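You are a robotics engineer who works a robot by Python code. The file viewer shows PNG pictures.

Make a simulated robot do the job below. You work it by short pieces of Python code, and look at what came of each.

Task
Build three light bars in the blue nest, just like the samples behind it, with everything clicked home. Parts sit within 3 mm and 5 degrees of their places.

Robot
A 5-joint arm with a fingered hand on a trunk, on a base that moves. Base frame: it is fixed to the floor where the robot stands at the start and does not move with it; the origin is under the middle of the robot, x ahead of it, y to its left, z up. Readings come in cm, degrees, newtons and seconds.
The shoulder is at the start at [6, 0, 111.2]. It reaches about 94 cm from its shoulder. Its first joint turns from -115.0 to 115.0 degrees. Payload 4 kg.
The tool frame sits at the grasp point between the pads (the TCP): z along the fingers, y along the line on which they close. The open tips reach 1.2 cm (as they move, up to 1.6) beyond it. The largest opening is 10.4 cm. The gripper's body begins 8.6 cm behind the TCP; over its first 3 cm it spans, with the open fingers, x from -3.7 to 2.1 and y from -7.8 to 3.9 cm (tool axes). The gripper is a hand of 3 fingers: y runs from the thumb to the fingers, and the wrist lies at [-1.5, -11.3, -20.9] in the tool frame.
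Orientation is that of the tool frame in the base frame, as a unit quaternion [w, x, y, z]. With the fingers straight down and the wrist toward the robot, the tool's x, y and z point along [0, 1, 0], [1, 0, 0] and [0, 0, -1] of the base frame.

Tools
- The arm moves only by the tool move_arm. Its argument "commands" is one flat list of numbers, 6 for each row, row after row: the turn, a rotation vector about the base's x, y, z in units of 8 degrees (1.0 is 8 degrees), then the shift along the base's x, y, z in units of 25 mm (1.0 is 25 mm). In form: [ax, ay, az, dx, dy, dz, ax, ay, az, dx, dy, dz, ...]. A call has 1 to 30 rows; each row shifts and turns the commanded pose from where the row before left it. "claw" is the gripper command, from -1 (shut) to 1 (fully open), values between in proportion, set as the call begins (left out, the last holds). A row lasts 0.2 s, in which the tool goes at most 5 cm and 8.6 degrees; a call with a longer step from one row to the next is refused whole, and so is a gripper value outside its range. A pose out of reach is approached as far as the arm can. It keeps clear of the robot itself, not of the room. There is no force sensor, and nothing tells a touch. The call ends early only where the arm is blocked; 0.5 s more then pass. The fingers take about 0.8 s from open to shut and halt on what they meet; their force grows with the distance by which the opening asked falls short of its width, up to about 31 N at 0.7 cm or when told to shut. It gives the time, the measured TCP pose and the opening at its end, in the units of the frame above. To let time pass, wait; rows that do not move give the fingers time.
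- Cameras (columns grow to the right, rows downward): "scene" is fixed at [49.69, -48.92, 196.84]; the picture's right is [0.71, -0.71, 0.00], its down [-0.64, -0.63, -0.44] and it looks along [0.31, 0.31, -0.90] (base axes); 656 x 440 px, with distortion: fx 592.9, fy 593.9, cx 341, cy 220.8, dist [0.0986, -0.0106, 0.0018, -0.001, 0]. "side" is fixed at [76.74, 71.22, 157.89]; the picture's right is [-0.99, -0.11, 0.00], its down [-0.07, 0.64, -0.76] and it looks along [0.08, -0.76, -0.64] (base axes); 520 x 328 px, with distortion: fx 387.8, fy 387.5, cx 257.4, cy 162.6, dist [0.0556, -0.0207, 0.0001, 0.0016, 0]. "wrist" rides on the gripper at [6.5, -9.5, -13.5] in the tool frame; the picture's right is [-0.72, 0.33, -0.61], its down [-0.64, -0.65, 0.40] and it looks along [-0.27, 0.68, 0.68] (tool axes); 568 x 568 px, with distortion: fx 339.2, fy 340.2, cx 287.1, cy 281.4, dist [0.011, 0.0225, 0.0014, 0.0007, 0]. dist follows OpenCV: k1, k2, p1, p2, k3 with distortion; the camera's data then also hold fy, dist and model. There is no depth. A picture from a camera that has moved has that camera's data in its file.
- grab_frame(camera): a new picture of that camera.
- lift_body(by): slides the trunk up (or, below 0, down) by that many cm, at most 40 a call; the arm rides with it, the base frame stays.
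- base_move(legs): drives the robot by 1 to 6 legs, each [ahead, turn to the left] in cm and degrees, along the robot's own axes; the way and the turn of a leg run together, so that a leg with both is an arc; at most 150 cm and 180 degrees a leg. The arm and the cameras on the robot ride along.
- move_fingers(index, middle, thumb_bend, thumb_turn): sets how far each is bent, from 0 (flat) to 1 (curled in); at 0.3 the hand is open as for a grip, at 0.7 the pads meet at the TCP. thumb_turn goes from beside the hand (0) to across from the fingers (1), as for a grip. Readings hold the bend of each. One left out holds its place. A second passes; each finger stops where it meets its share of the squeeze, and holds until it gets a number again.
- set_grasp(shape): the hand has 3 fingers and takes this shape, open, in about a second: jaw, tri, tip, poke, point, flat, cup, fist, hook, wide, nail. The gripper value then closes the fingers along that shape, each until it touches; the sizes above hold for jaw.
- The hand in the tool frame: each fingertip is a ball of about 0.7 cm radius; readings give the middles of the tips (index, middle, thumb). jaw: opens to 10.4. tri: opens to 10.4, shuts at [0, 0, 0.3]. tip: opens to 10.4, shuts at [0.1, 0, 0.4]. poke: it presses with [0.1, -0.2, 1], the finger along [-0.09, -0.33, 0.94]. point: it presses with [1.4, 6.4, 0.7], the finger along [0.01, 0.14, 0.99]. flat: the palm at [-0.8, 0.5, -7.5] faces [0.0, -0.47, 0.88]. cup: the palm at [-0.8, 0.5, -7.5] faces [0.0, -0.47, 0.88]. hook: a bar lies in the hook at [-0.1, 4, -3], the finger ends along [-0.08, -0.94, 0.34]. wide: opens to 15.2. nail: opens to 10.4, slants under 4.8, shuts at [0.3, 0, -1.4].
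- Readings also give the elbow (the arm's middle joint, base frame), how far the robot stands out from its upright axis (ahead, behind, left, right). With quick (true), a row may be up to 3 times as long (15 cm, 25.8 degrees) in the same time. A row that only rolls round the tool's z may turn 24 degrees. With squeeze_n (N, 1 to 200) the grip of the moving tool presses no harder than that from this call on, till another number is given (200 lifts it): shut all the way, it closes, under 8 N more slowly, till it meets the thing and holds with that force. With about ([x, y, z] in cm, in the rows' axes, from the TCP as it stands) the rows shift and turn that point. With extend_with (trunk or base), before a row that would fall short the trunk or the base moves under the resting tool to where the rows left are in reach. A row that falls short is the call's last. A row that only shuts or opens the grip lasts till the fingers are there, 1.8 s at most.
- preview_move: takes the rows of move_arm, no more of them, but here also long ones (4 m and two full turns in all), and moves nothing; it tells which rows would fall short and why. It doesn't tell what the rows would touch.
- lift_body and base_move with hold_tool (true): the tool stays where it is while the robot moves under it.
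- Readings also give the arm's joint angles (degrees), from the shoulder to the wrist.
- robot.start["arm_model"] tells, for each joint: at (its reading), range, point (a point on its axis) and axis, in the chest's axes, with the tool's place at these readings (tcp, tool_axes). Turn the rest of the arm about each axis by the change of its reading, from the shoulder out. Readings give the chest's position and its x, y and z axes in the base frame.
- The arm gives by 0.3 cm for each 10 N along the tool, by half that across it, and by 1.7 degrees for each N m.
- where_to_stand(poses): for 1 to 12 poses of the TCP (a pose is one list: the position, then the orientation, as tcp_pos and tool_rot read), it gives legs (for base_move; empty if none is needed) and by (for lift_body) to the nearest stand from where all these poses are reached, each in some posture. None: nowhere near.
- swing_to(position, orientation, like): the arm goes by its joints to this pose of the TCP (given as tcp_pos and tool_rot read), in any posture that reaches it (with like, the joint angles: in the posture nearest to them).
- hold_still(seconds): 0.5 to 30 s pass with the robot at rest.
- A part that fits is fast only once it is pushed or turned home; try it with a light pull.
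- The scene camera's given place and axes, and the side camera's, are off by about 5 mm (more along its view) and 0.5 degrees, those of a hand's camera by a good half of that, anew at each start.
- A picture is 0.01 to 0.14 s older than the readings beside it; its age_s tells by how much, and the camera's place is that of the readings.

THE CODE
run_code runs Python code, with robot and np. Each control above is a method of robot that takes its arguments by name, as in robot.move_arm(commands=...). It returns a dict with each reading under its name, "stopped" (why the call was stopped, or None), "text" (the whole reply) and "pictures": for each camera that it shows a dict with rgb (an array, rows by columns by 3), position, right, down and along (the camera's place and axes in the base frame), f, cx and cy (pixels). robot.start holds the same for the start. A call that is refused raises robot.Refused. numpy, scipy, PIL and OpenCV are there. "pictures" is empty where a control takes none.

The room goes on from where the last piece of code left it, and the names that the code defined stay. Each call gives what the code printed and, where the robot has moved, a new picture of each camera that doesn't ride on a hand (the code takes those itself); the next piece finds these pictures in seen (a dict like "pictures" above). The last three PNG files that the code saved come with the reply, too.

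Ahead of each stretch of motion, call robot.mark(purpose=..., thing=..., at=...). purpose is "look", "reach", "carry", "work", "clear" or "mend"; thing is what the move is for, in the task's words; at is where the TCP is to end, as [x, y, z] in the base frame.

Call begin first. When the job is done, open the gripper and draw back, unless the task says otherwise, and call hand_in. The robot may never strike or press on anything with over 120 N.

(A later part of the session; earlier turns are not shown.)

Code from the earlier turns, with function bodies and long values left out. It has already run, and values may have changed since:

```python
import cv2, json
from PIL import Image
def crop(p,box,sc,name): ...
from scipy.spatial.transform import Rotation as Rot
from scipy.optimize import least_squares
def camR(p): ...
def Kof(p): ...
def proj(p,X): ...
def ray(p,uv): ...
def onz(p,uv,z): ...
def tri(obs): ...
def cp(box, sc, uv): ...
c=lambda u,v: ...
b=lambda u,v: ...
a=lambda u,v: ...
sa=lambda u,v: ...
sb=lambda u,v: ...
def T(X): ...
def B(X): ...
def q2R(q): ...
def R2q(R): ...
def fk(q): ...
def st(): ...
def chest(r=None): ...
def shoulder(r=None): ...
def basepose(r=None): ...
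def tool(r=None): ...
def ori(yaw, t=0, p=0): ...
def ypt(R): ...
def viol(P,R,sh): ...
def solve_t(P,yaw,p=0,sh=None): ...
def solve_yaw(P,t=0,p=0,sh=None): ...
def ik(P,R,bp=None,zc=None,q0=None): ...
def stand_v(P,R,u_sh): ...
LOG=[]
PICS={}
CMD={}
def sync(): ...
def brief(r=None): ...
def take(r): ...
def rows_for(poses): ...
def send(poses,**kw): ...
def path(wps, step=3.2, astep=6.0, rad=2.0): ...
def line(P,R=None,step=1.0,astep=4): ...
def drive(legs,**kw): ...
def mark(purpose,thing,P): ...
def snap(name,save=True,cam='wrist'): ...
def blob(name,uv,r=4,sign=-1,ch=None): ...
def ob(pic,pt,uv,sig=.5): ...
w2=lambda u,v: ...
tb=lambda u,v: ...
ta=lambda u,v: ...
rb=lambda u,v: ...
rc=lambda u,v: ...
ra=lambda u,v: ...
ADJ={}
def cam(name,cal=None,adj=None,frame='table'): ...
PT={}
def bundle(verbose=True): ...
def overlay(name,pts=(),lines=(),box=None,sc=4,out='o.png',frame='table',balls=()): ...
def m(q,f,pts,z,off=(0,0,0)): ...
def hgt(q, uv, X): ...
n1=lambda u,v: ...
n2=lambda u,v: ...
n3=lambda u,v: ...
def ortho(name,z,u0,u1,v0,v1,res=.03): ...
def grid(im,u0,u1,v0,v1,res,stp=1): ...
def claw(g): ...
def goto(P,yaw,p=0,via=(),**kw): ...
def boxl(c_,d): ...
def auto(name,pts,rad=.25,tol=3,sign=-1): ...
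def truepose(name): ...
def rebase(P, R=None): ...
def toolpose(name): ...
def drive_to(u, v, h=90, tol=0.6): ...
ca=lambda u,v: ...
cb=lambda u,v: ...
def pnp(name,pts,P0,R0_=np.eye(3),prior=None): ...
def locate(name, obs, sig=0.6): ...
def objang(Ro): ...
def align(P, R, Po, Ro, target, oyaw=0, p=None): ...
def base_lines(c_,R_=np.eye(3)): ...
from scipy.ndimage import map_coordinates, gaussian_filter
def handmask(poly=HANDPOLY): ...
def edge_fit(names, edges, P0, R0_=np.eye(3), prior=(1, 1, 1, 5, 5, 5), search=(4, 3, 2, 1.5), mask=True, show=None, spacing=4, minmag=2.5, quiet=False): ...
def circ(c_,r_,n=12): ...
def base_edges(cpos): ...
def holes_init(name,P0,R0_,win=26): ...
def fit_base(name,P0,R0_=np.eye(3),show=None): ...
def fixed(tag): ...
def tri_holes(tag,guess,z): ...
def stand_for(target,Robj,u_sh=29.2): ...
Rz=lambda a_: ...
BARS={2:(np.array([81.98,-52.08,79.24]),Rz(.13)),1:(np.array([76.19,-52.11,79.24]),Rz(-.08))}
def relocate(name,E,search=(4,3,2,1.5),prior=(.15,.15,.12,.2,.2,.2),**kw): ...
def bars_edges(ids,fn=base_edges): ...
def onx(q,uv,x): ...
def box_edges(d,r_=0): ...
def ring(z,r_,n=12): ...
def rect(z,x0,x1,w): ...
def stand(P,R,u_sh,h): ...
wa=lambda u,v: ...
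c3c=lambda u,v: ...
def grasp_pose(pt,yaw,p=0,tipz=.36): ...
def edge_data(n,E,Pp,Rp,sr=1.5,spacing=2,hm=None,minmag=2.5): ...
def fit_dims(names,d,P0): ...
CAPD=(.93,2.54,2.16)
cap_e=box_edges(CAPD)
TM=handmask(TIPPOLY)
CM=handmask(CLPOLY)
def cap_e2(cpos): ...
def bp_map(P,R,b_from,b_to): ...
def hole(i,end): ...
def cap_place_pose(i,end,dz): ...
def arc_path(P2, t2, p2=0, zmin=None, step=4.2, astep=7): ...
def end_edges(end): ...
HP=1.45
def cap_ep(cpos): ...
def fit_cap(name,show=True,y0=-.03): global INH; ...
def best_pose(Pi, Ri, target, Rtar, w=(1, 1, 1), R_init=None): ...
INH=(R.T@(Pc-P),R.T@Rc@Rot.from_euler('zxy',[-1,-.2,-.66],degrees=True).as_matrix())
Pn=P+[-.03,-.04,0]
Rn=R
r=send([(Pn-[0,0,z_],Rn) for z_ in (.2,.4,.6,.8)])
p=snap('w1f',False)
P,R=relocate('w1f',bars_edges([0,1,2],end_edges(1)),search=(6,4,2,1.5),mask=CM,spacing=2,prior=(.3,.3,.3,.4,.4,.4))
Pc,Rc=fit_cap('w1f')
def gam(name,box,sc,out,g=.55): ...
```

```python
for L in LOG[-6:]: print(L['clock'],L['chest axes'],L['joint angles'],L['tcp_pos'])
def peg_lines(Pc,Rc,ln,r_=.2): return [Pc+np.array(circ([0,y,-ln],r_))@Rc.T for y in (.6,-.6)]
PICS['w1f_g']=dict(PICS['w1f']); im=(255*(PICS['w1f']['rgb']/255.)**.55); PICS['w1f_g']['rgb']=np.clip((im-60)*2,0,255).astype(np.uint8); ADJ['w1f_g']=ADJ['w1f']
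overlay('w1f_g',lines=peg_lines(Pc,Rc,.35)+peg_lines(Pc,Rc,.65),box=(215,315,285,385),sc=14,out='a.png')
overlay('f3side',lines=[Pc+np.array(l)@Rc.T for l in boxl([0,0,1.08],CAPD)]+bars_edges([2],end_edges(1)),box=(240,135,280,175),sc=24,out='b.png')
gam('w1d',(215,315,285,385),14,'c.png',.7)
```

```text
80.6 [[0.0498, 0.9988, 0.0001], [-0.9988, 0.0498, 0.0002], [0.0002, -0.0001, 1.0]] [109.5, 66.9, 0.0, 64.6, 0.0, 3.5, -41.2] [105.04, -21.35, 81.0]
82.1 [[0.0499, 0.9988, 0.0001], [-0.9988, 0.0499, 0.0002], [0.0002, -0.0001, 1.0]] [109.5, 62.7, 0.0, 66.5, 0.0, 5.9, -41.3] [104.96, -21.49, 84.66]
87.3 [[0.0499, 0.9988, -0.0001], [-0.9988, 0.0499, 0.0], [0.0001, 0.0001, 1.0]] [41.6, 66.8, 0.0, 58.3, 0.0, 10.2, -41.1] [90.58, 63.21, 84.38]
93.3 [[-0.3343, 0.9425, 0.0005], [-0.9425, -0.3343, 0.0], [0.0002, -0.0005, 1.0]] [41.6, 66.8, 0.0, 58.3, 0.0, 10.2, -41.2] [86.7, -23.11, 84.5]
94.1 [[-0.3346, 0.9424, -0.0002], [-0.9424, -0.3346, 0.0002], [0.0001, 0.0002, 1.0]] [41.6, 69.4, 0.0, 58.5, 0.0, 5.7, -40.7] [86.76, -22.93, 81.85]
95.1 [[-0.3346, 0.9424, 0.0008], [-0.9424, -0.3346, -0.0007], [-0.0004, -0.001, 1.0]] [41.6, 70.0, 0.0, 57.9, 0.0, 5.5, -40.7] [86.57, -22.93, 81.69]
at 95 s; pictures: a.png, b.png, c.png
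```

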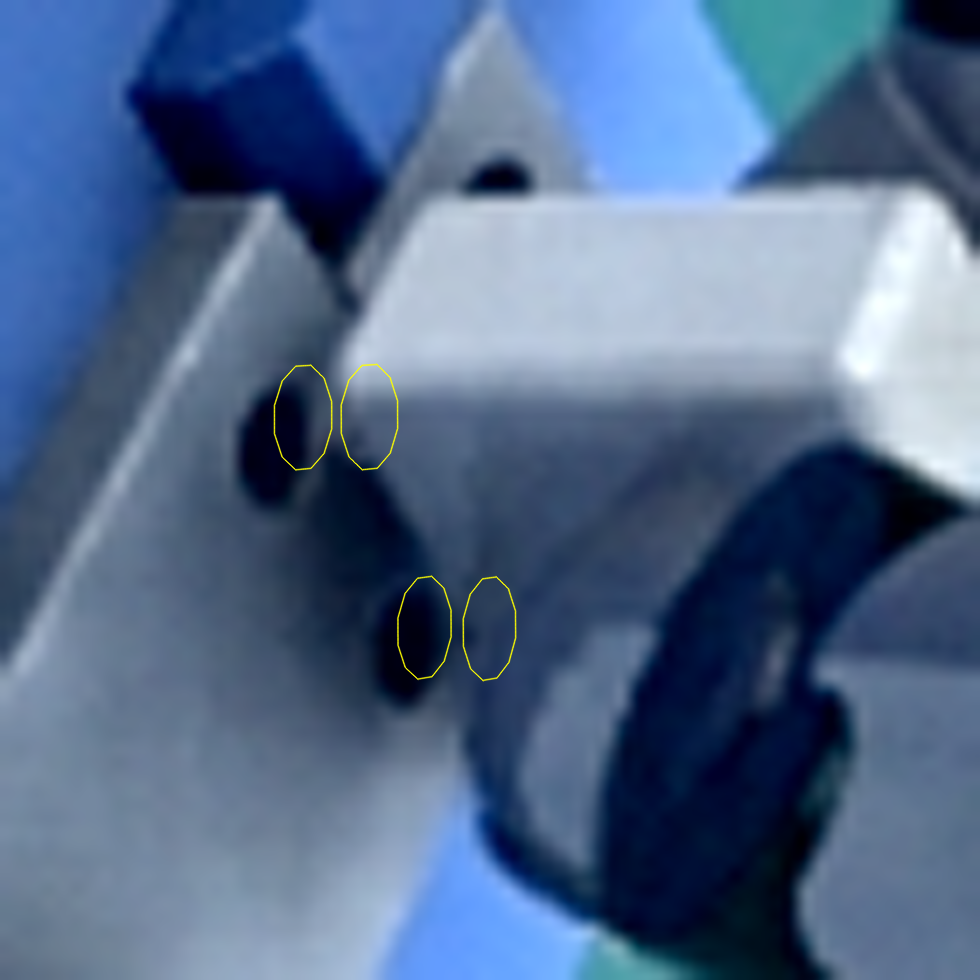

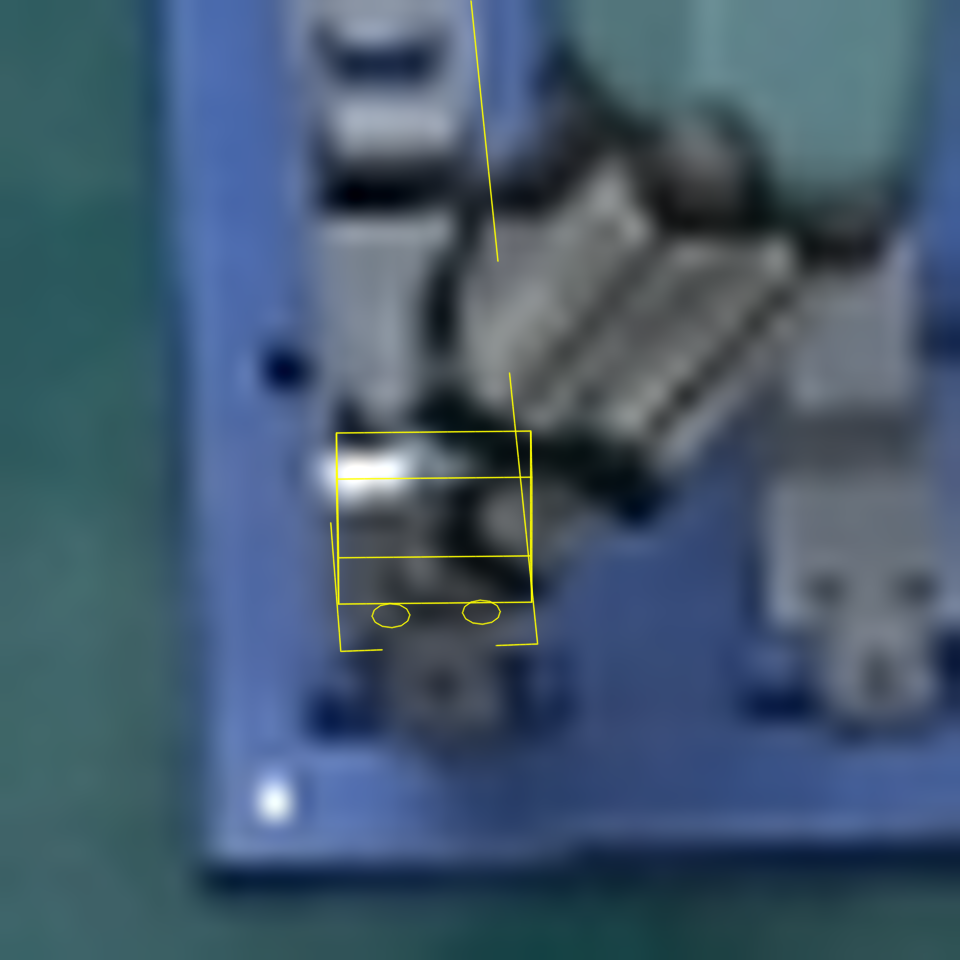

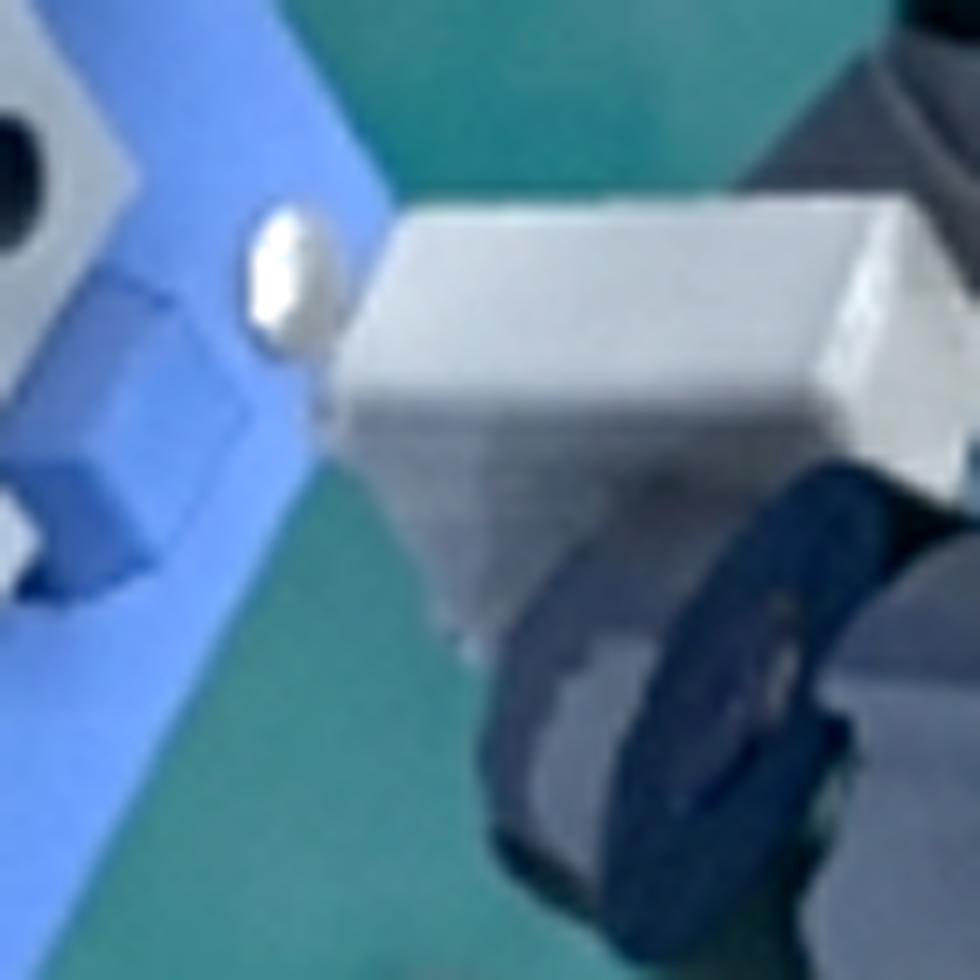

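```python
for n,g_ in (('c2',[81.6,-52,84.2]),('g3',[73.5,-12.2,79.6]),('g4',[76.2,-12.1,83.4]),('g5',[79.2,-12.3,79.7]),('g6',[70.35,-12.3,82.9]),('c9',[70.45,-52.1,80.15])):
    P_,R_=truepose(n); Po,Ro=fit_base(n,g_,Rz(ypt(R_)[0])); f_=np.array(PICS[n]['state']['fingertips'])
    print(n,'centre in tool',R_.T@(Po-P_),'tips mid',((f_[0,1]+f_[1,1])/2+f_[2,1])/2)
def cap_e3(cpos):
    hx,hy,hz=CAPD; return cap_ep(cpos)
for n in ('w1c','w1d','w1e','w1f'):
    P_,R_=truepose(n); Pi=INH[0]+INH[1]@[0,0,HP]
    Pq,Rq=edge_fit(n,cap_ep,P_+R_@Pi,R_@INH[1],prior=(1,1,1,2,2,2),mask=CM,spacing=1,search=(4,3,2,1.5),minmag=4); print(n,R_.T@(Pq-P_))
Pq,Rq=edge_fit('w1b',cap_ep,[100.2,-38.43,79.31+HP],prior=(1,1,1,2,2,2),mask=TM,spacing=1,minmag=4)
q=cam('f3side'); print('side offsets',blob('f3side',proj(q,PT['sFL'])[0],2.5,1,[1,0,0])-proj(q,PT['sFL'])[0],[blob('f3side',u_,1.6)-u_ for u_ in proj(q,[BARS[i][0]+[0,16.5,0] for i in (0,1,2)])])
print(PICS['f3side']['rgb'][150:160,251:263].mean(2).round().astype(int))
q=cam('w1f'); print('tips on plate',onz(q,[cp((215,315),14,x) for x in ((345,440),(470,645))],79.42)-hole(2,1))
```

```text
pnp [ 81.63 -52.    84.29  -0.87   0.28  -0.27] rms 0.15 max 0.3
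fit [ 81.64 -51.94  84.27] yaw,aboutU,aboutV [-0.47 -1.07  1.63] n 240 med 0.11 sd [0.01 0.01 0.01 0.04 0.18 0.03]
c2 centre in tool [-0.37 -0.04 -0.1 ] tips mid -0.10750000000000004
pnp [ 73.5  -12.19  79.63  -0.05   0.05  -0.27] rms 0.06 max 0.1
fit [ 73.5  -12.2   79.64] yaw,aboutU,aboutV [ 3.47 -0.02  0.75] n 247 med 0.12 sd [0.01 0.01 0.01 0.04 0.18 0.03]
g3 centre in tool [-1.   -0.03  0.07] tips mid -0.19000000000000006
pnp [ 76.16 -12.1   83.45   0.26  -0.19  -0.73] rms 0.09 max 0.2
fit [ 76.17 -12.07  83.43] yaw,aboutU,aboutV [ 1.79  0.08 -0.26] n 243 med 0.14 sd [0.01 0.01 0.01 0.03 0.21 0.03]
g4 centre in tool [-0.97 -0.12  0.1 ] tips mid -0.19000000000000006
pnp [ 79.18 -12.27  79.75   0.09  -0.02  -0.23] rms 0.06 max 0.2
fit [ 79.17 -12.29  79.76] yaw,aboutU,aboutV [-0.1   0.14 -0.18] n 248 med 0.15 sd [0.01 0.01 0.01 0.04 0.18 0.03]
g5 centre in tool [-0.93 -0.07  0.07] tips mid -0.11499999999999999
pnp [ 70.36 -12.29  82.88   1.21  -0.05  -0.14] rms 0.1 max 0.3
fit [ 70.35 -12.29  82.88] yaw,aboutU,aboutV [-0.66  1.19 -0.01] n 250 med 0.15 sd [0.01 0.01 0.01 0.04 0.18 0.03]
g6 centre in tool [-0.92 -0.04  0.09] tips mid -0.11499999999999999
pnp [ 70.48 -52.06  80.14   1.28  -0.07   0.49] rms 0.11 max 0.3
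fit [ 70.45 -52.09  80.16] yaw,aboutU,aboutV [-0.28  1.42  0.07] n 242 med 0.16 sd [0.01 0.01 0.01 0.04 0.18 0.03]
c9 centre in tool [-0.95 -0.04  0.09] tips mid -0.11499999999999999
fit [100.03 -38.39  84.39] yaw,aboutU,aboutV [-0.53  0.31  2.85] n 71 med 0.17 sd [0.09 0.1  0.09 1.21 1.18 1.25]
w1c [ 0.03 -0.03  0.21]
fit [ 81.96 -37.25  84.41] yaw,aboutU,aboutV [89.06 -0.49  2.85] n 67 med 0.14 sd [0.1  0.1  0.1  1.2  1.19 1.36]
w1d [ 0.04 -0.09  0.12]
fit [ 82.07 -37.06  81.59] yaw,aboutU,aboutV [86.92  2.01  1.3 ] n 71 med 0.17 sd [0.11 0.11 0.1  1.38 1.53 1.7 ]
w1e [ 0.03 -0.01  0.29]
fit [ 81.99 -37.01  81.58] yaw,aboutU,aboutV [86.18  0.29  1.46] n 69 med 0.15 sd [0.1  0.1  0.09 1.36 1.39 1.88]
w1f [ 0.01 -0.06  0.1 ]
fit [100.17 -38.39  80.81] yaw,aboutU,aboutV [1.08 0.23 0.62] n 69 med 0.09 sd [0.09 0.09 0.09 1.21 1.15 1.09]
side offsets [-0.   -0.16] [array([0.22, 0.  ]), array([-0.1 ,  0.65]), array([ 0.15, -0.32])]
[[ 28  38 108 124 129 137  98  73  99 134 112  86]
 [ 93  88 114  90 133 139  77  31  59 121  95  83]
 [118 112 112  39  88  97  40  17  19  36  68 110]
 [117 109 113  75  70 119 126  57  32  19  18  28]
 [116 106 185 255 255 243 136 125  78  31  26  29]
 [119 110 145 205 170 153  85  59  23  51  72  62]
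 [117 114  98  87  72  70  80  49  25  90  99  71]
 [115 115 102  84  80  74  74  32  17  61  88  77]
 [117 113 101  84  78  70  97  55  22  18  41  69]
 [116 115  99  83  76  54  72  63  59  39  18  39]]
tips on plate [[-0.25  0.3   0.  ]
 [ 0.98  0.27  0.  ]]
at 95 s; pictures: none, as the robot has not moved
```

```python
def look_cap(name,i,end,show=True):
    p=snap(name,False)
    P,R=relocate(name,bars_edges([0,1,2],end_edges(end)),search=(6,4,2,1.5),mask=CM,spacing=2,prior=(.3,.3,.3,.4,.4,.4))
    Pc,Rc=fit_cap(name,show,y0=.01); e=Pc+Rc@[0,0,-.3]-hole(i,end)+[0,0,.3]; print('peg err',e,'lag',P-CMD['P']); return P,R,Pc,Rc,e
mark('mend','white end cap',P)
r=send([(CMD['P']+[-.03,-.03,z_],CMD['R']) for z_ in (.4,.8)])
P,R,Pc,Rc,e=look_cap('w1g',2,1)
```

```text
t=96.0 P=[ 81.63 -36.95  81.76] ypt=[ 89.2 -28.2  -1.4] err=[-0.27  0.18 -0.1 ] gap=0.84 base=[  41.1  -108.6   100.14] zc=111.2 stop=None
reloc [ 0.14 -0.19  0.04  0.22 -0.05  0.01]
fit [ 81.93 -37.09  81.57] yaw,aboutU,aboutV [88.68  1.69  0.12] n 46 med 0.18 sd [0.03 0.01 0.02 0.75 1.08 1.47]
bottom [ 81.89 -37.09  80.12] in hand [ 0.78 -0.03  1.51] tool [ 81.86 -37.1   81.83] [ 89.08 -28.2   -1.76]
peg err [-0.1   0.06  0.7 ] lag [-0.04  0.03 -0.03]
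at 96 s; pictures: scene, side, o.png
```

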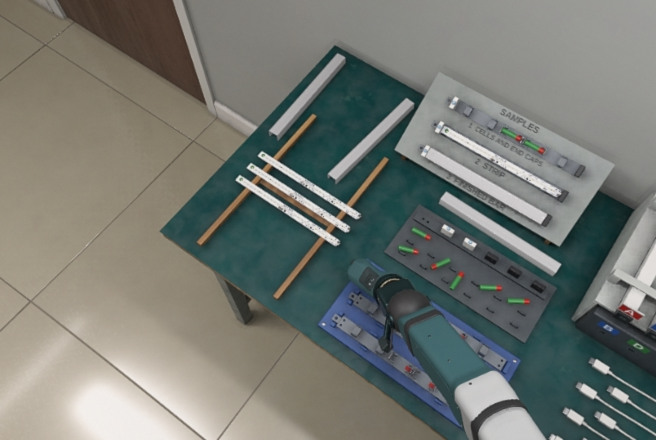

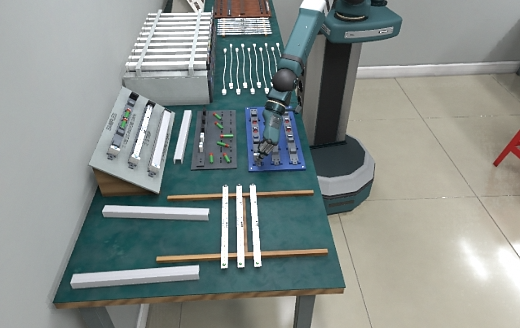

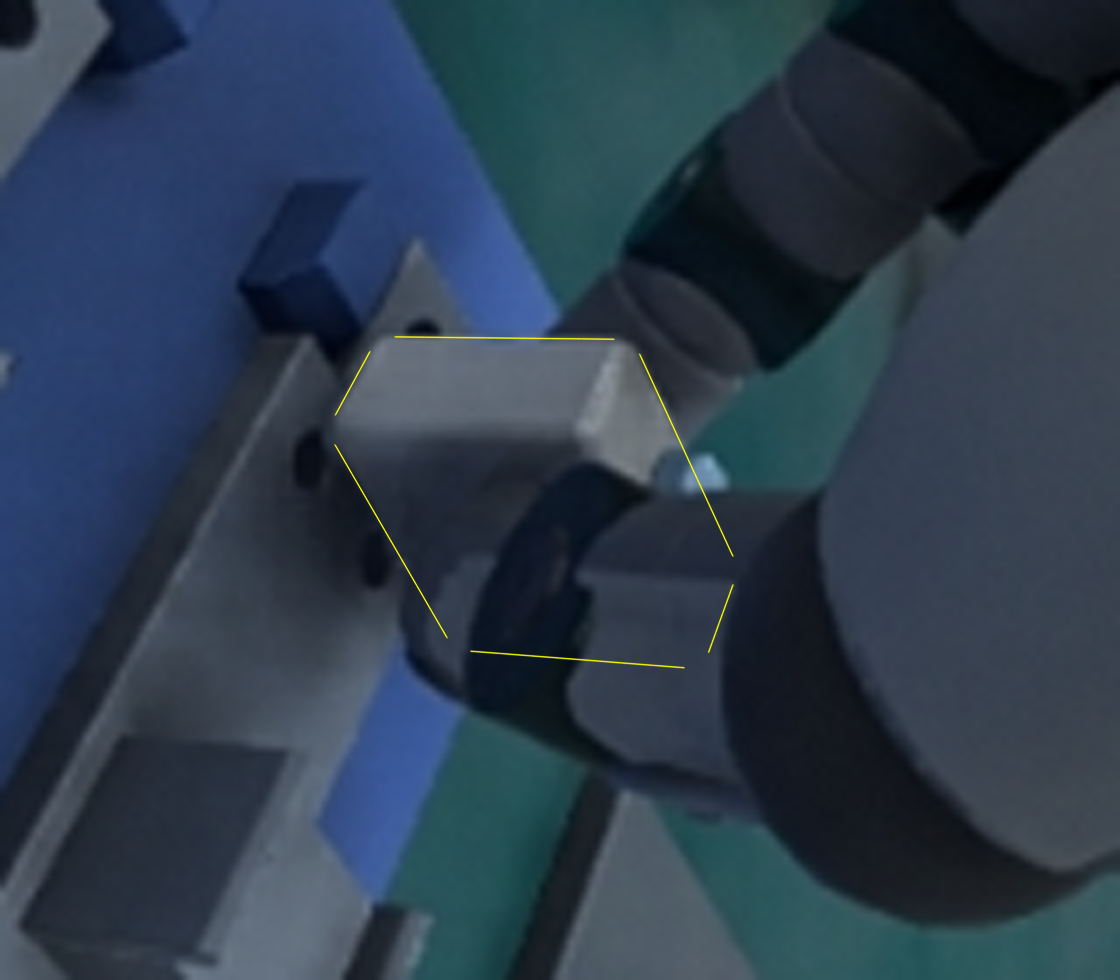

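```python
rebase(P,CMD['R']); Pn=P+[.08,-.08,0]
r=send([(Pn,CMD['R']),(Pn-[0,0,.15],CMD['R']),(Pn-[0,0,.3],CMD['R'])])
P,R,Pc,Rc,e=look_cap('w1h',2,1); print(r['joint angles'])
```

```text
t=96.8 P=[ 81.71 -37.01  81.73] ypt=[ 89.2 -28.3  -1.5] err=[-0.23  0.17  0.2 ] gap=0.84 base=[  41.09 -108.63  100.14] zc=111.22 stop=None
reloc [ 0.22 -0.15 -0.04  0.23  0.03 -0.06]
fit [ 82.06 -37.15  81.49] yaw,aboutU,aboutV [87.47  4.38  0.94] n 47 med 0.14 sd [0.02 0.01 0.02 0.82 1.09 1.55]
bottom [ 81.95 -37.17  80.05] in hand [ 0.8  -0.05  1.5 ] tool [ 81.95 -37.16  81.75] [ 88.98 -28.28  -1.83]
peg err [-0.05 -0.02  0.63] lag [0.01 0.02 0.22]
[41.7, 69.5, 0.0, 58.7, 0.0, 5.4, -40.7]
at 97 s; pictures: scene, side, o.png
```

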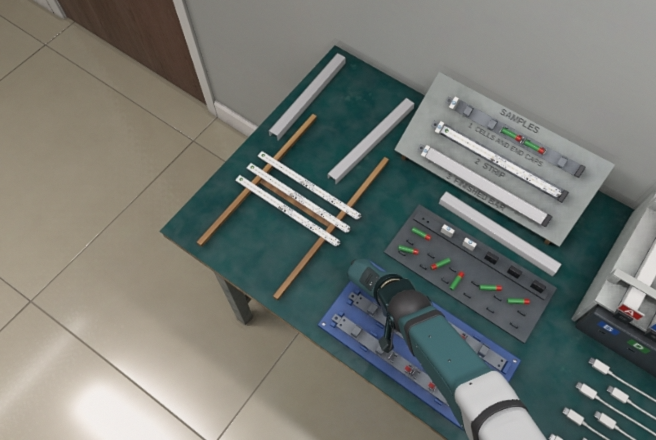

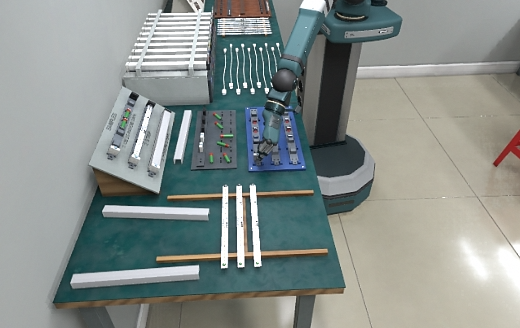

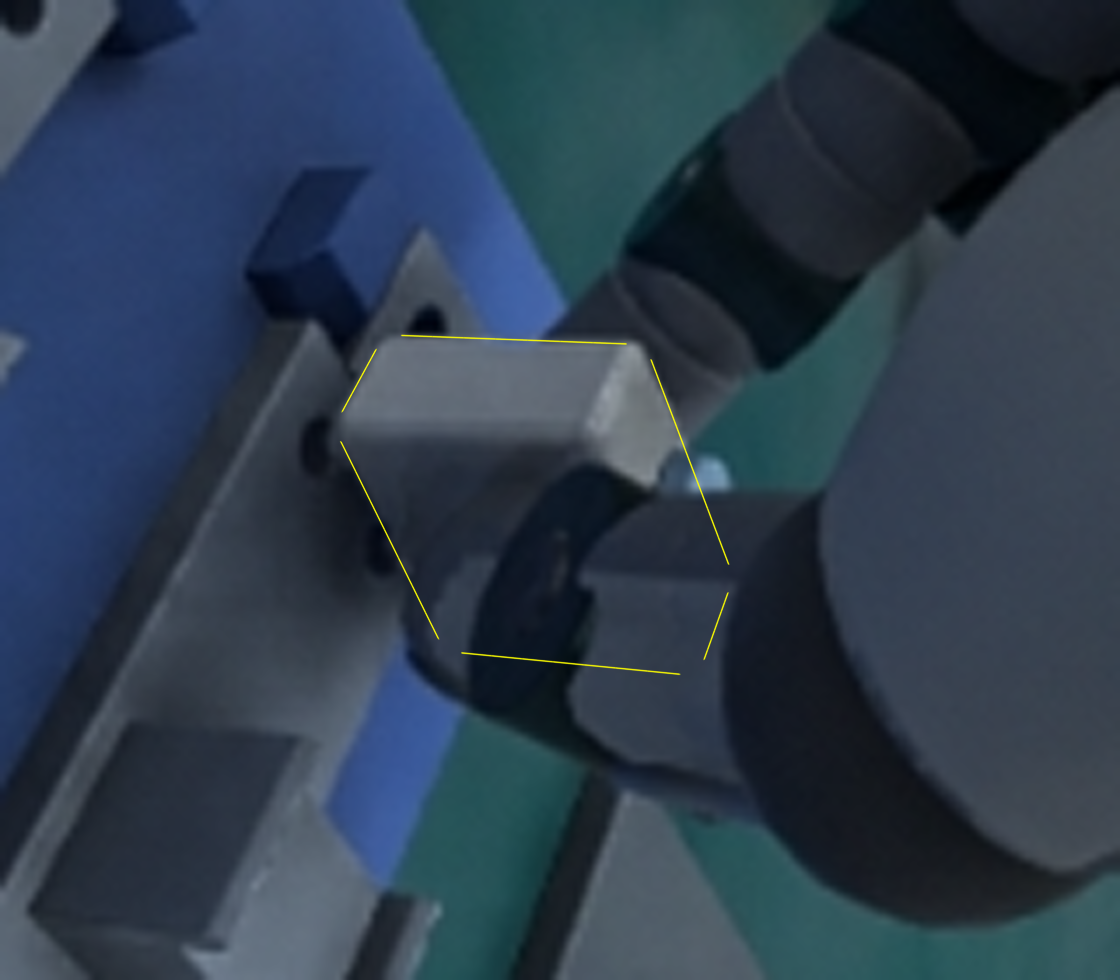

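```python
ims=[]
for n in ('w1e','w1f','w1g','w1h'):
    acc=PICS[n]['rgb'].astype(float)
    if n=='w1h': acc=np.mean([robot.grab_frame(camera='wrist')['pictures']['wrist']['rgb'] for _ in range(8)],0)
    c_=acc[330:375,225:262].mean(2); c_=np.clip((c_-18)/(85-18),0,1)**.8*255
    ims.append(cv2.resize(c_.astype(np.uint8),None,fx=14,fy=14,interpolation=cv2.INTER_CUBIC))
Image.fromarray(np.vstack([np.hstack(ims[:2]),np.hstack(ims[2:])])).save('a.png')
```

```text
at 97 s; pictures: a.png
```

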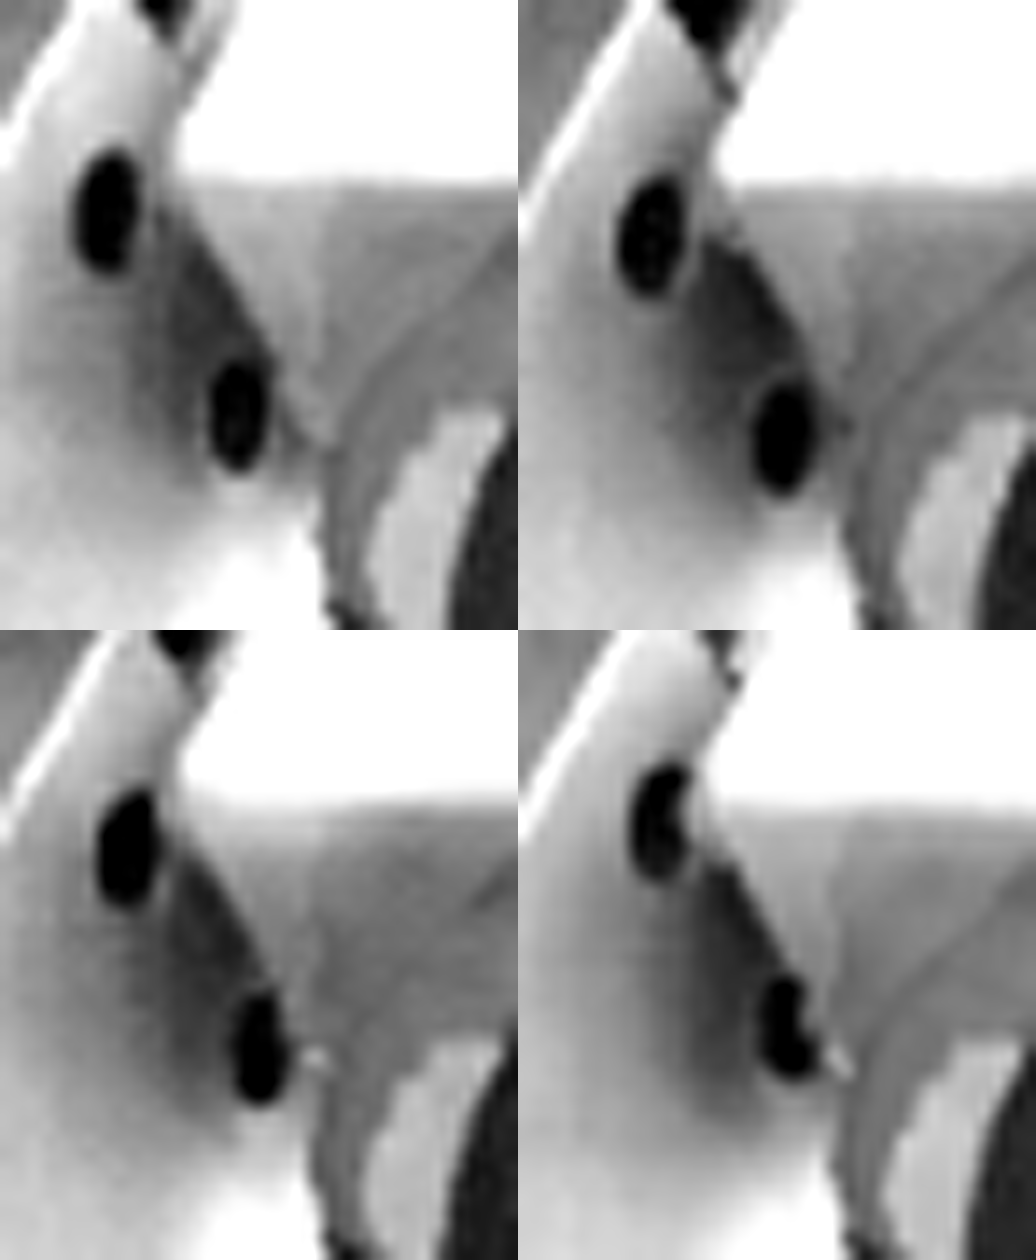

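```python
Rn=CMD['R']; Pn=P+[-.17,-.15,0]; print(CMD['P'],P)
r=send([(CMD['P']+[0,0,.3],Rn),(Pn+[0,0,.08],Rn),(Pn+[0,0,.08],Rn),(Pn-[0,0,.1],Rn),(Pn-[0,0,.25],Rn)])
P,R,Pc,Rc,e=look_cap('w1i',2,1); gam('w1i',(215,315,285,385),14,'a.png')
```

```text
[ 81.94 -37.18  81.53] [ 81.95 -37.16  81.75]
t=98.1 P=[ 81.61 -37.17  81.52] ypt=[ 89.2 -28.2  -1.4] err=[-0.17  0.14  0.02] gap=0.9 base=[  41.1  -108.6   100.14] zc=111.21 stop=None
reloc [ 0.16 -0.16 -0.03  0.25 -0.05 -0.03]
fit [ 81.88 -37.31  81.26] yaw,aboutU,aboutV [88.65  0.93  0.42] n 45 med 0.08 sd [0.02 0.01 0.02 0.64 0.87 1.18]
bottom [ 81.85 -37.32  79.81] in hand [ 0.72 -0.04  1.51] tool [ 81.77 -37.33  81.49] [ 89.05 -28.22  -1.74]
peg err [-0.13 -0.18  0.39] lag [-0.01 -0.02 -0.01]
at 98 s; pictures: scene, side, o.png, a.png
```

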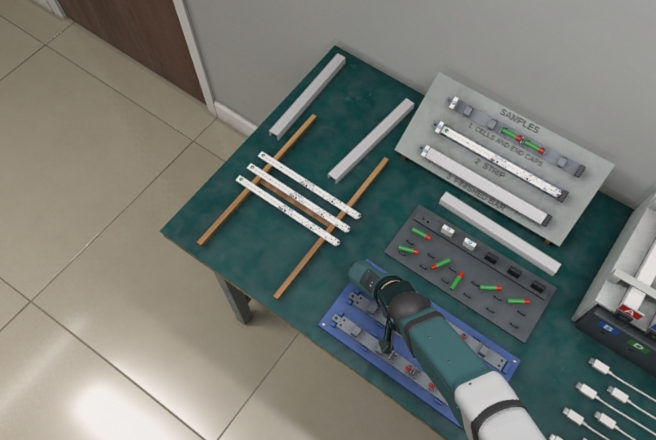

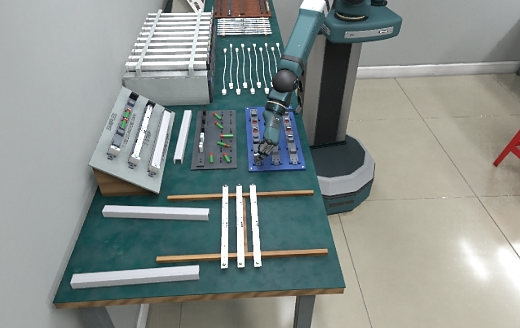

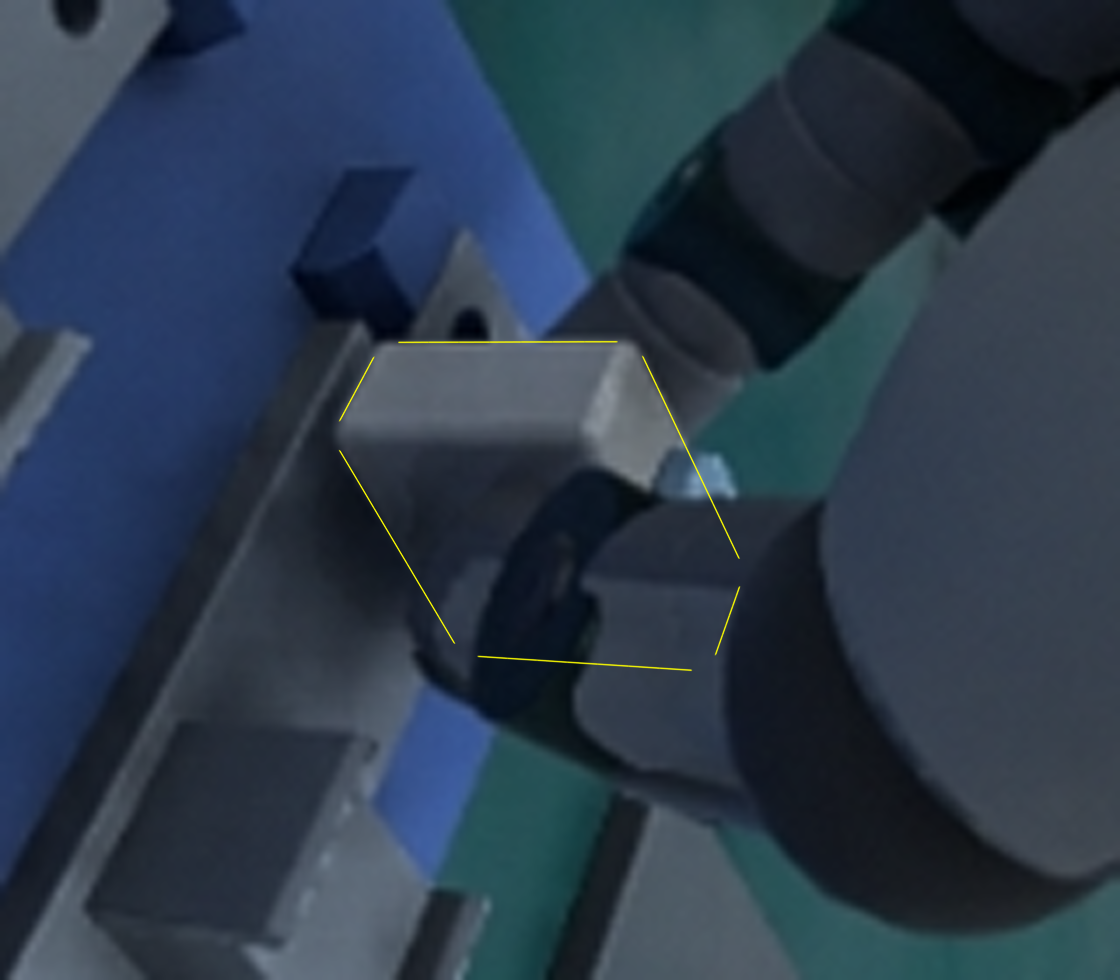

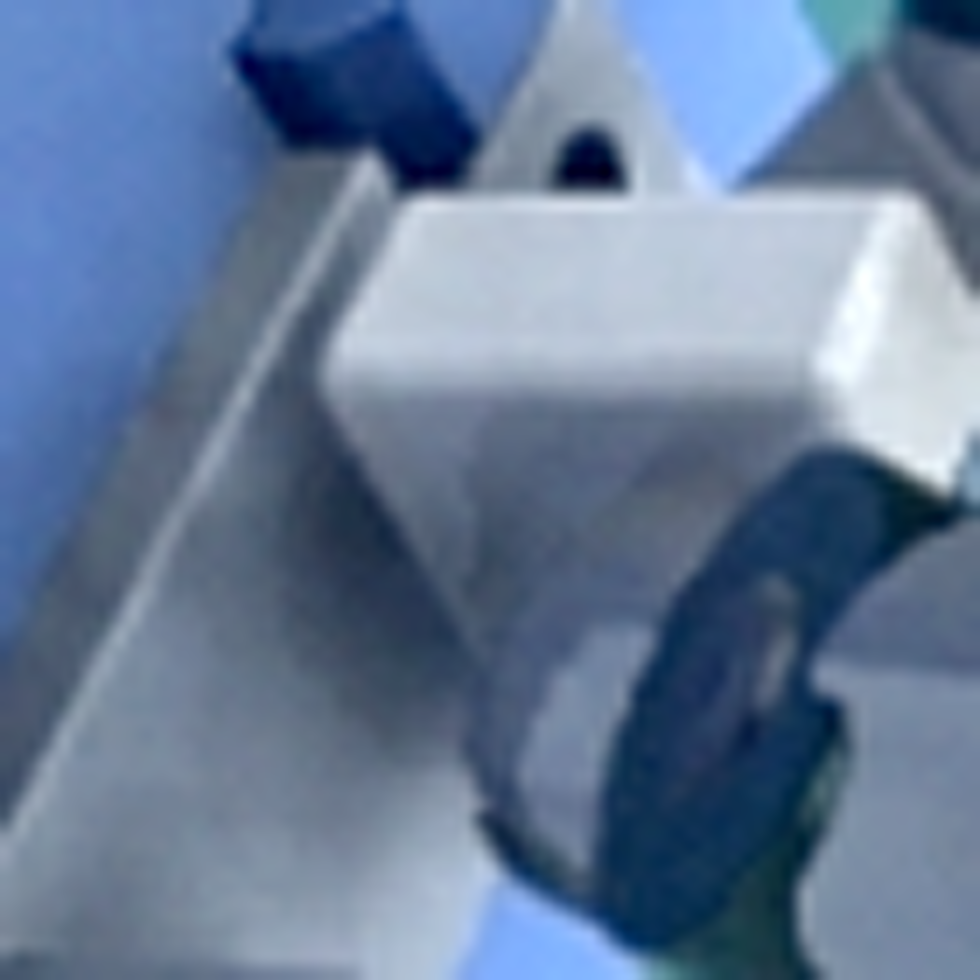

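```python
Y0=.17
def look_cap(name,i,end,show=True):
    p=snap(name,False)
    P,R=relocate(name,bars_edges([0,1,2],end_edges(end)),search=(6,4,2,1.5),mask=CM,spacing=2,prior=(.3,.3,.3,.4,.4,.4))
    Pc,Rc=fit_cap(name,show,y0=Y0); e=Pc+Rc@[0,0,-.3]-hole(i,end)+[0,0,.3]; print('peg err',e,'lag',P-CMD['P']); return P,R,Pc,Rc,e
mark('work','white end cap',P-[0,0,.3])
Pn=CMD['P']+[-.03,0,0]
r=send([(Pn-[0,0,z_],Rn) for z_ in (.2,.4,.6,.8)],squeeze_n=20)
INH=(INH[0]+[-.1,.18,.25],INH[1])
P,R,Pc,Rc,e=look_cap('w1j',2,1); gam('w1j',(215,315,285,385),14,'a.png')
```

```text
t=99.2 P=[ 81.53 -37.19  81.23] ypt=[ 88.9 -28.2  -1.9] err=[-0.22  0.13  0.53] gap=0.83 base=[  41.05 -108.75  100.14] zc=111.22 stop=None
reloc [ 0.02 -0.53  0.17  0.47  1.8   0.32]
fit [ 81.83 -37.43  81.17] yaw,aboutU,aboutV [91.35  3.34  3.58] n 46 med 0.14 sd [0.03 0.01 0.02 0.8  1.06 1.67]
bottom [ 81.75 -37.52  79.72] in hand [0.6  0.03 1.59] tool [ 81.58 -37.61  81.41] [ 89.01 -26.43  -2.4 ]
peg err [-0.25 -0.39  0.3 ] lag [-0.17 -0.3   0.72]
at 99 s; pictures: scene, side, o.png, a.png
```

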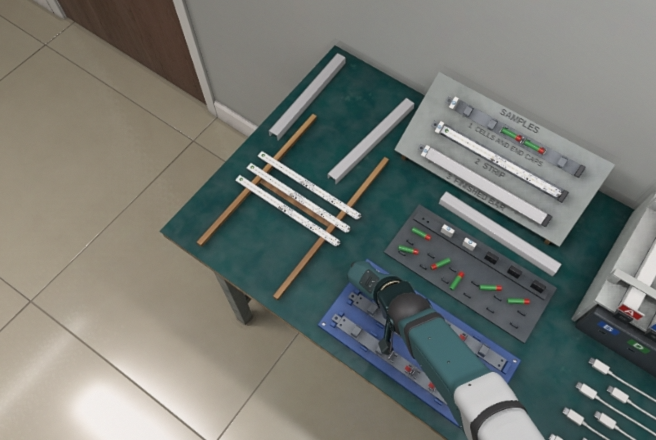

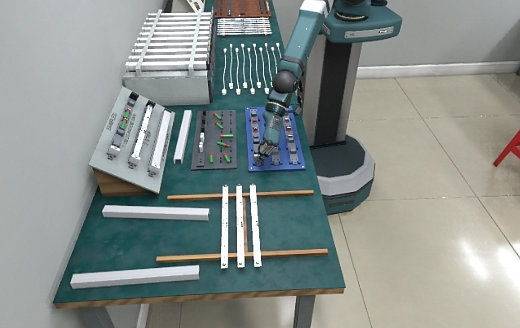

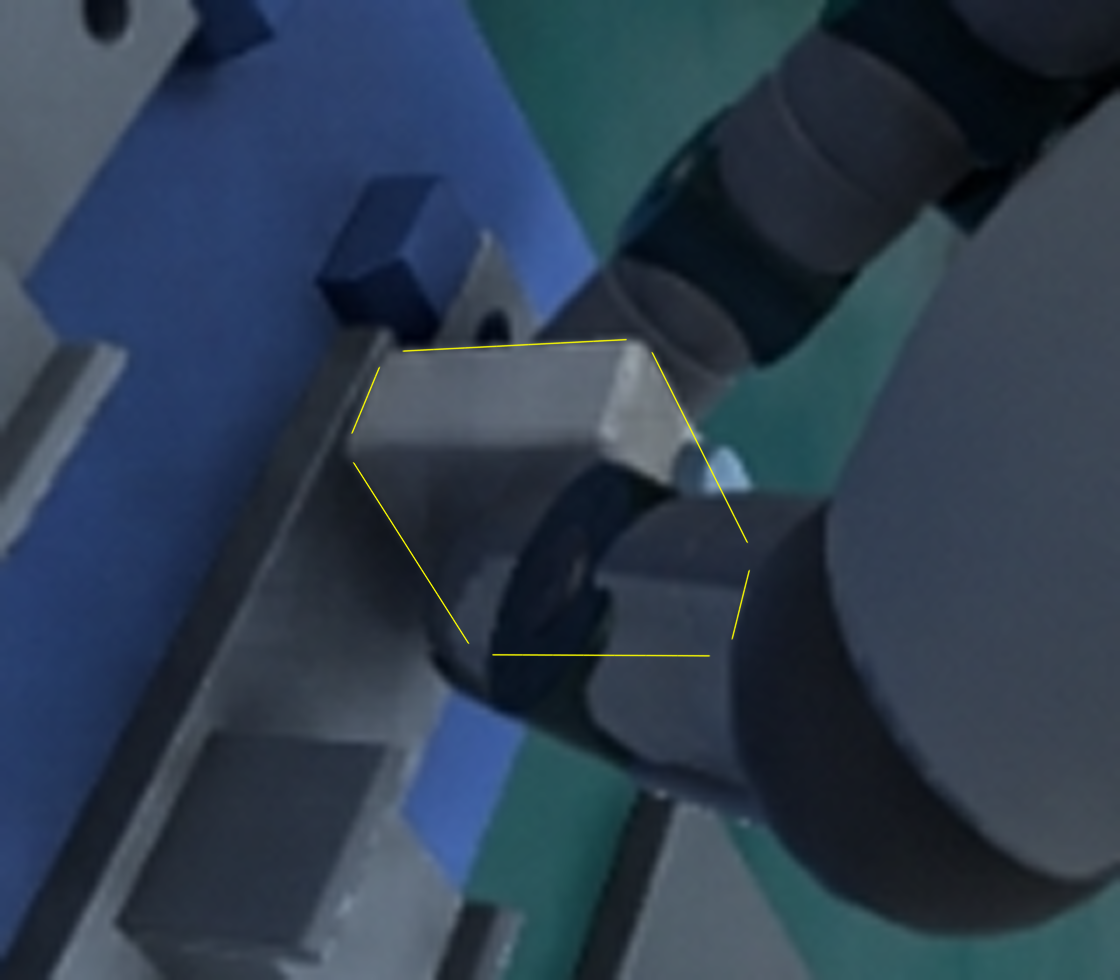

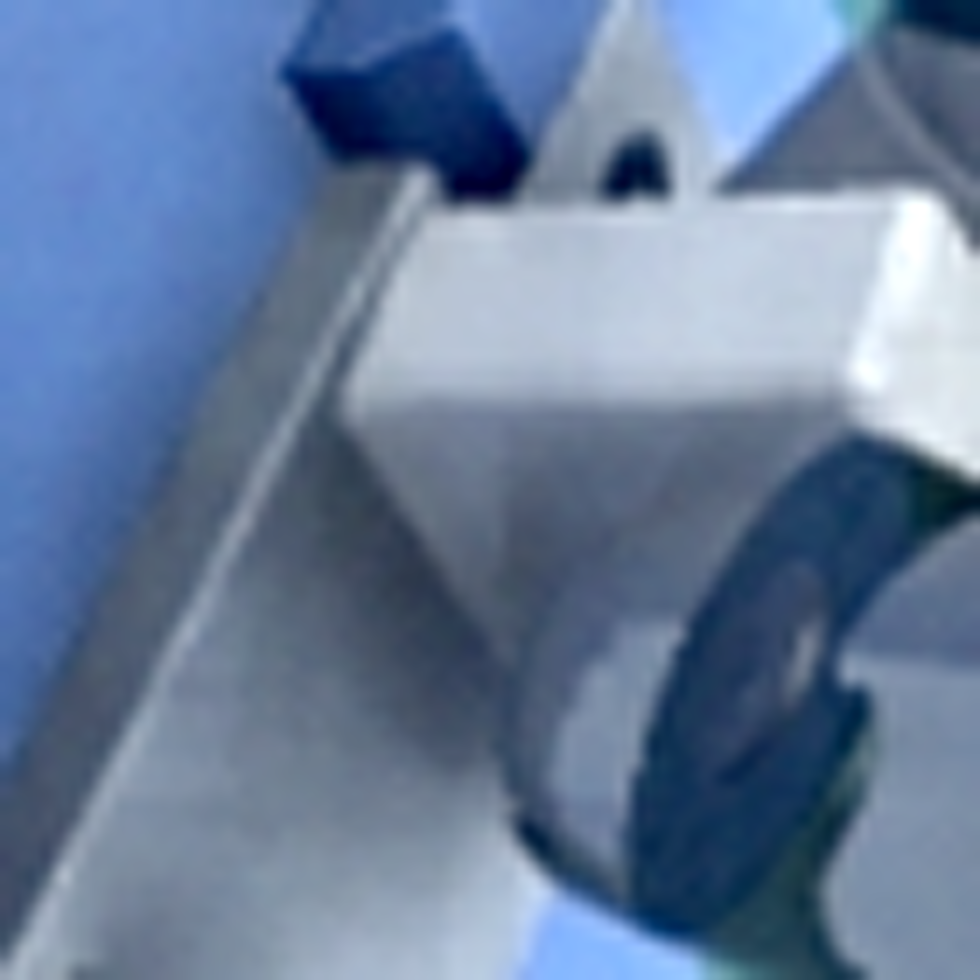

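```python
def score(name,E,hm):
    q=cam(name); g=gaussian_filter(q['rgb'].astype(float),(1,1,0)); mag=np.sqrt((np.gradient(g,axis=0)**2+np.gradient(g,axis=1)**2).sum(2))
    X=np.concatenate([np.linspace(a_,b_,max(2,int(np.linalg.norm(b_-a_)/.12)),endpoint=False) for L in E for a_,b_ in zip(np.array(L)[:-1],np.array(L)[1:])])
    uv=proj(q,X); ok=(uv>1).all(1)&(uv<566).all(1); ok[ok]&=hm[uv[ok,1].astype(int),uv[ok,0].astype(int)]==0
    return np.minimum(map_coordinates(mag,[uv[ok,1],uv[ok,0]],order=1),25).mean()
LAST={'adj':np.zeros(6)}
def relocate(name,E,search=(4,3,2,1.5),prior=(.2,.2,.2,.25,.25,.25),mask=True,spacing=3,starts=None,**kw):
    hm=handmask() if mask is True else mask; res=[]
    for a0 in starts or [LAST['adj'],np.zeros(6)]+[LAST['adj']+np.r_[d_,0,0,0] for d_ in np.r_[np.eye(3),-np.eye(3)]*.15]:
        ADJ[name]=np.array(a0,float); P,R=truepose(name)
        try: Pp,Rp=edge_fit(name,[np.array(l)-P for l in E],P,prior=np.array(prior)*.5,search=search,quiet=True,mask=hm,spacing=spacing,**kw)
        except Exception as ex: continue
        ADJ[name]=np.r_[a0[:3]+Rp.T@(P-Pp),(Rot.from_matrix(Rp.T)*Rot.from_rotvec(a0[3:],degrees=True)).as_rotvec(degrees=True)]
        res.append((score(name,E,hm),ADJ[name]))
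        if len(res)>=3 and sum(np.abs(x[1]-max(res,key=lambda y:y[0])[1]).max()<.04 for x in res)>=3: break
    sc_,ADJ[name]=max(res,key=lambda y:y[0]); LAST['adj']=ADJ[name].copy()
    print('reloc',ADJ[name],'score',np.round([x[0] for x in res],1)); return truepose(name)
LAST['adj']=ADJ['w1i'].copy()
P,R=relocate('w1j',bars_edges([0,1,2],end_edges(1)),mask=CM,spacing=2); print(P,P-CMD['P'])
def seat_height(name,i,end,mask=CM,show=True):
    return edge_fit(name,cap_e,hole(i,end)+[0,0,.05],Rz(90),prior=(.01,.03,.3,1,1,1),mask=mask,spacing=1.5,search=(4,3,2,1.5),show=dict(box=(190,280,350,420),sc=7) if show else None)[0]-hole(i,end)
print(seat_height('w1i',2,1,show=False),seat_height('w1j',2,1))
```

```text
reloc [ 0.18 -0.17 -0.02  0.17 -0.15  0.07] score [21.7 16.2 21.7 21.7]
[ 81.74 -37.26  81.22] [-0.01  0.05  0.52]
fit [ 81.98 -37.2   79.67] yaw,aboutU,aboutV [89.62  2.13  1.47] n 45 med 0.07 sd [0.01 0.02 0.03 1.01 1.2  0.97]
fit [ 81.98 -37.18  79.55] yaw,aboutU,aboutV [90.26  0.44  3.05] n 46 med 0.15 sd [0.01 0.02 0.02 0.89 0.85 0.9 ]
[ 0.   -0.05  0.25] [-0.   -0.03  0.13]
at 99 s; pictures: o.png
```

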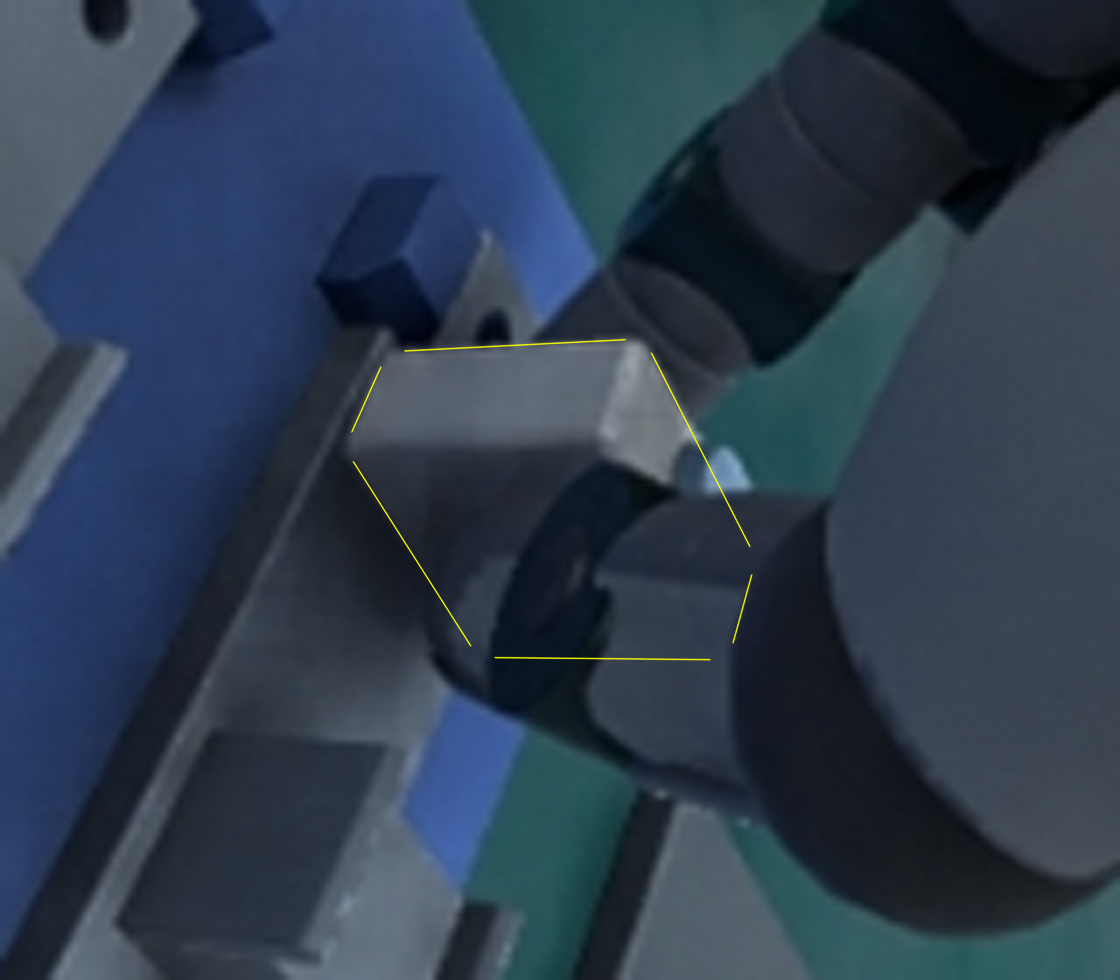

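```python
Pn=CMD['P']+[0,-.07,0]
r=send([(Pn-[0,0,z_],Rn) for z_ in (.2,.45)],squeeze_n=30); print(r['fingertips'])
p=snap('w1k',False); P,R=relocate('w1k',bars_edges([0,1,2],end_edges(1)),mask=CM,spacing=2); print(P,P-CMD['P'])
print(seat_height('w1k',2,1)); gam('w1k',(215,315,285,385),14,'a.png')
```

```text
t=99.8 P=[ 81.42 -37.14  81.18] ypt=[ 89.1 -28.4  -1.9] err=[-0.33  0.24  0.93] gap=0.76 base=[  41.04 -108.77  100.15] zc=111.22 stop=None
[[0.05, 0.89, 0.27], [-0.84, -0.2, -5.83], [-0.07, -0.92, 0.21]]
reloc [ 0.22 -0.19 -0.    0.32 -0.18 -0.01] score [21.9 13.9 21.9 21.9]
[ 81.7  -37.32  81.14] [-0.05  0.06  0.9 ]
fit [ 81.98 -37.2   79.57] yaw,aboutU,aboutV [90.19  0.14  2.48] n 44 med 0.15 sd [0.01 0.02 0.02 0.92 0.83 0.94]
[-0.   -0.05  0.15]
at 100 s; pictures: scene, side, o.png, a.png
```

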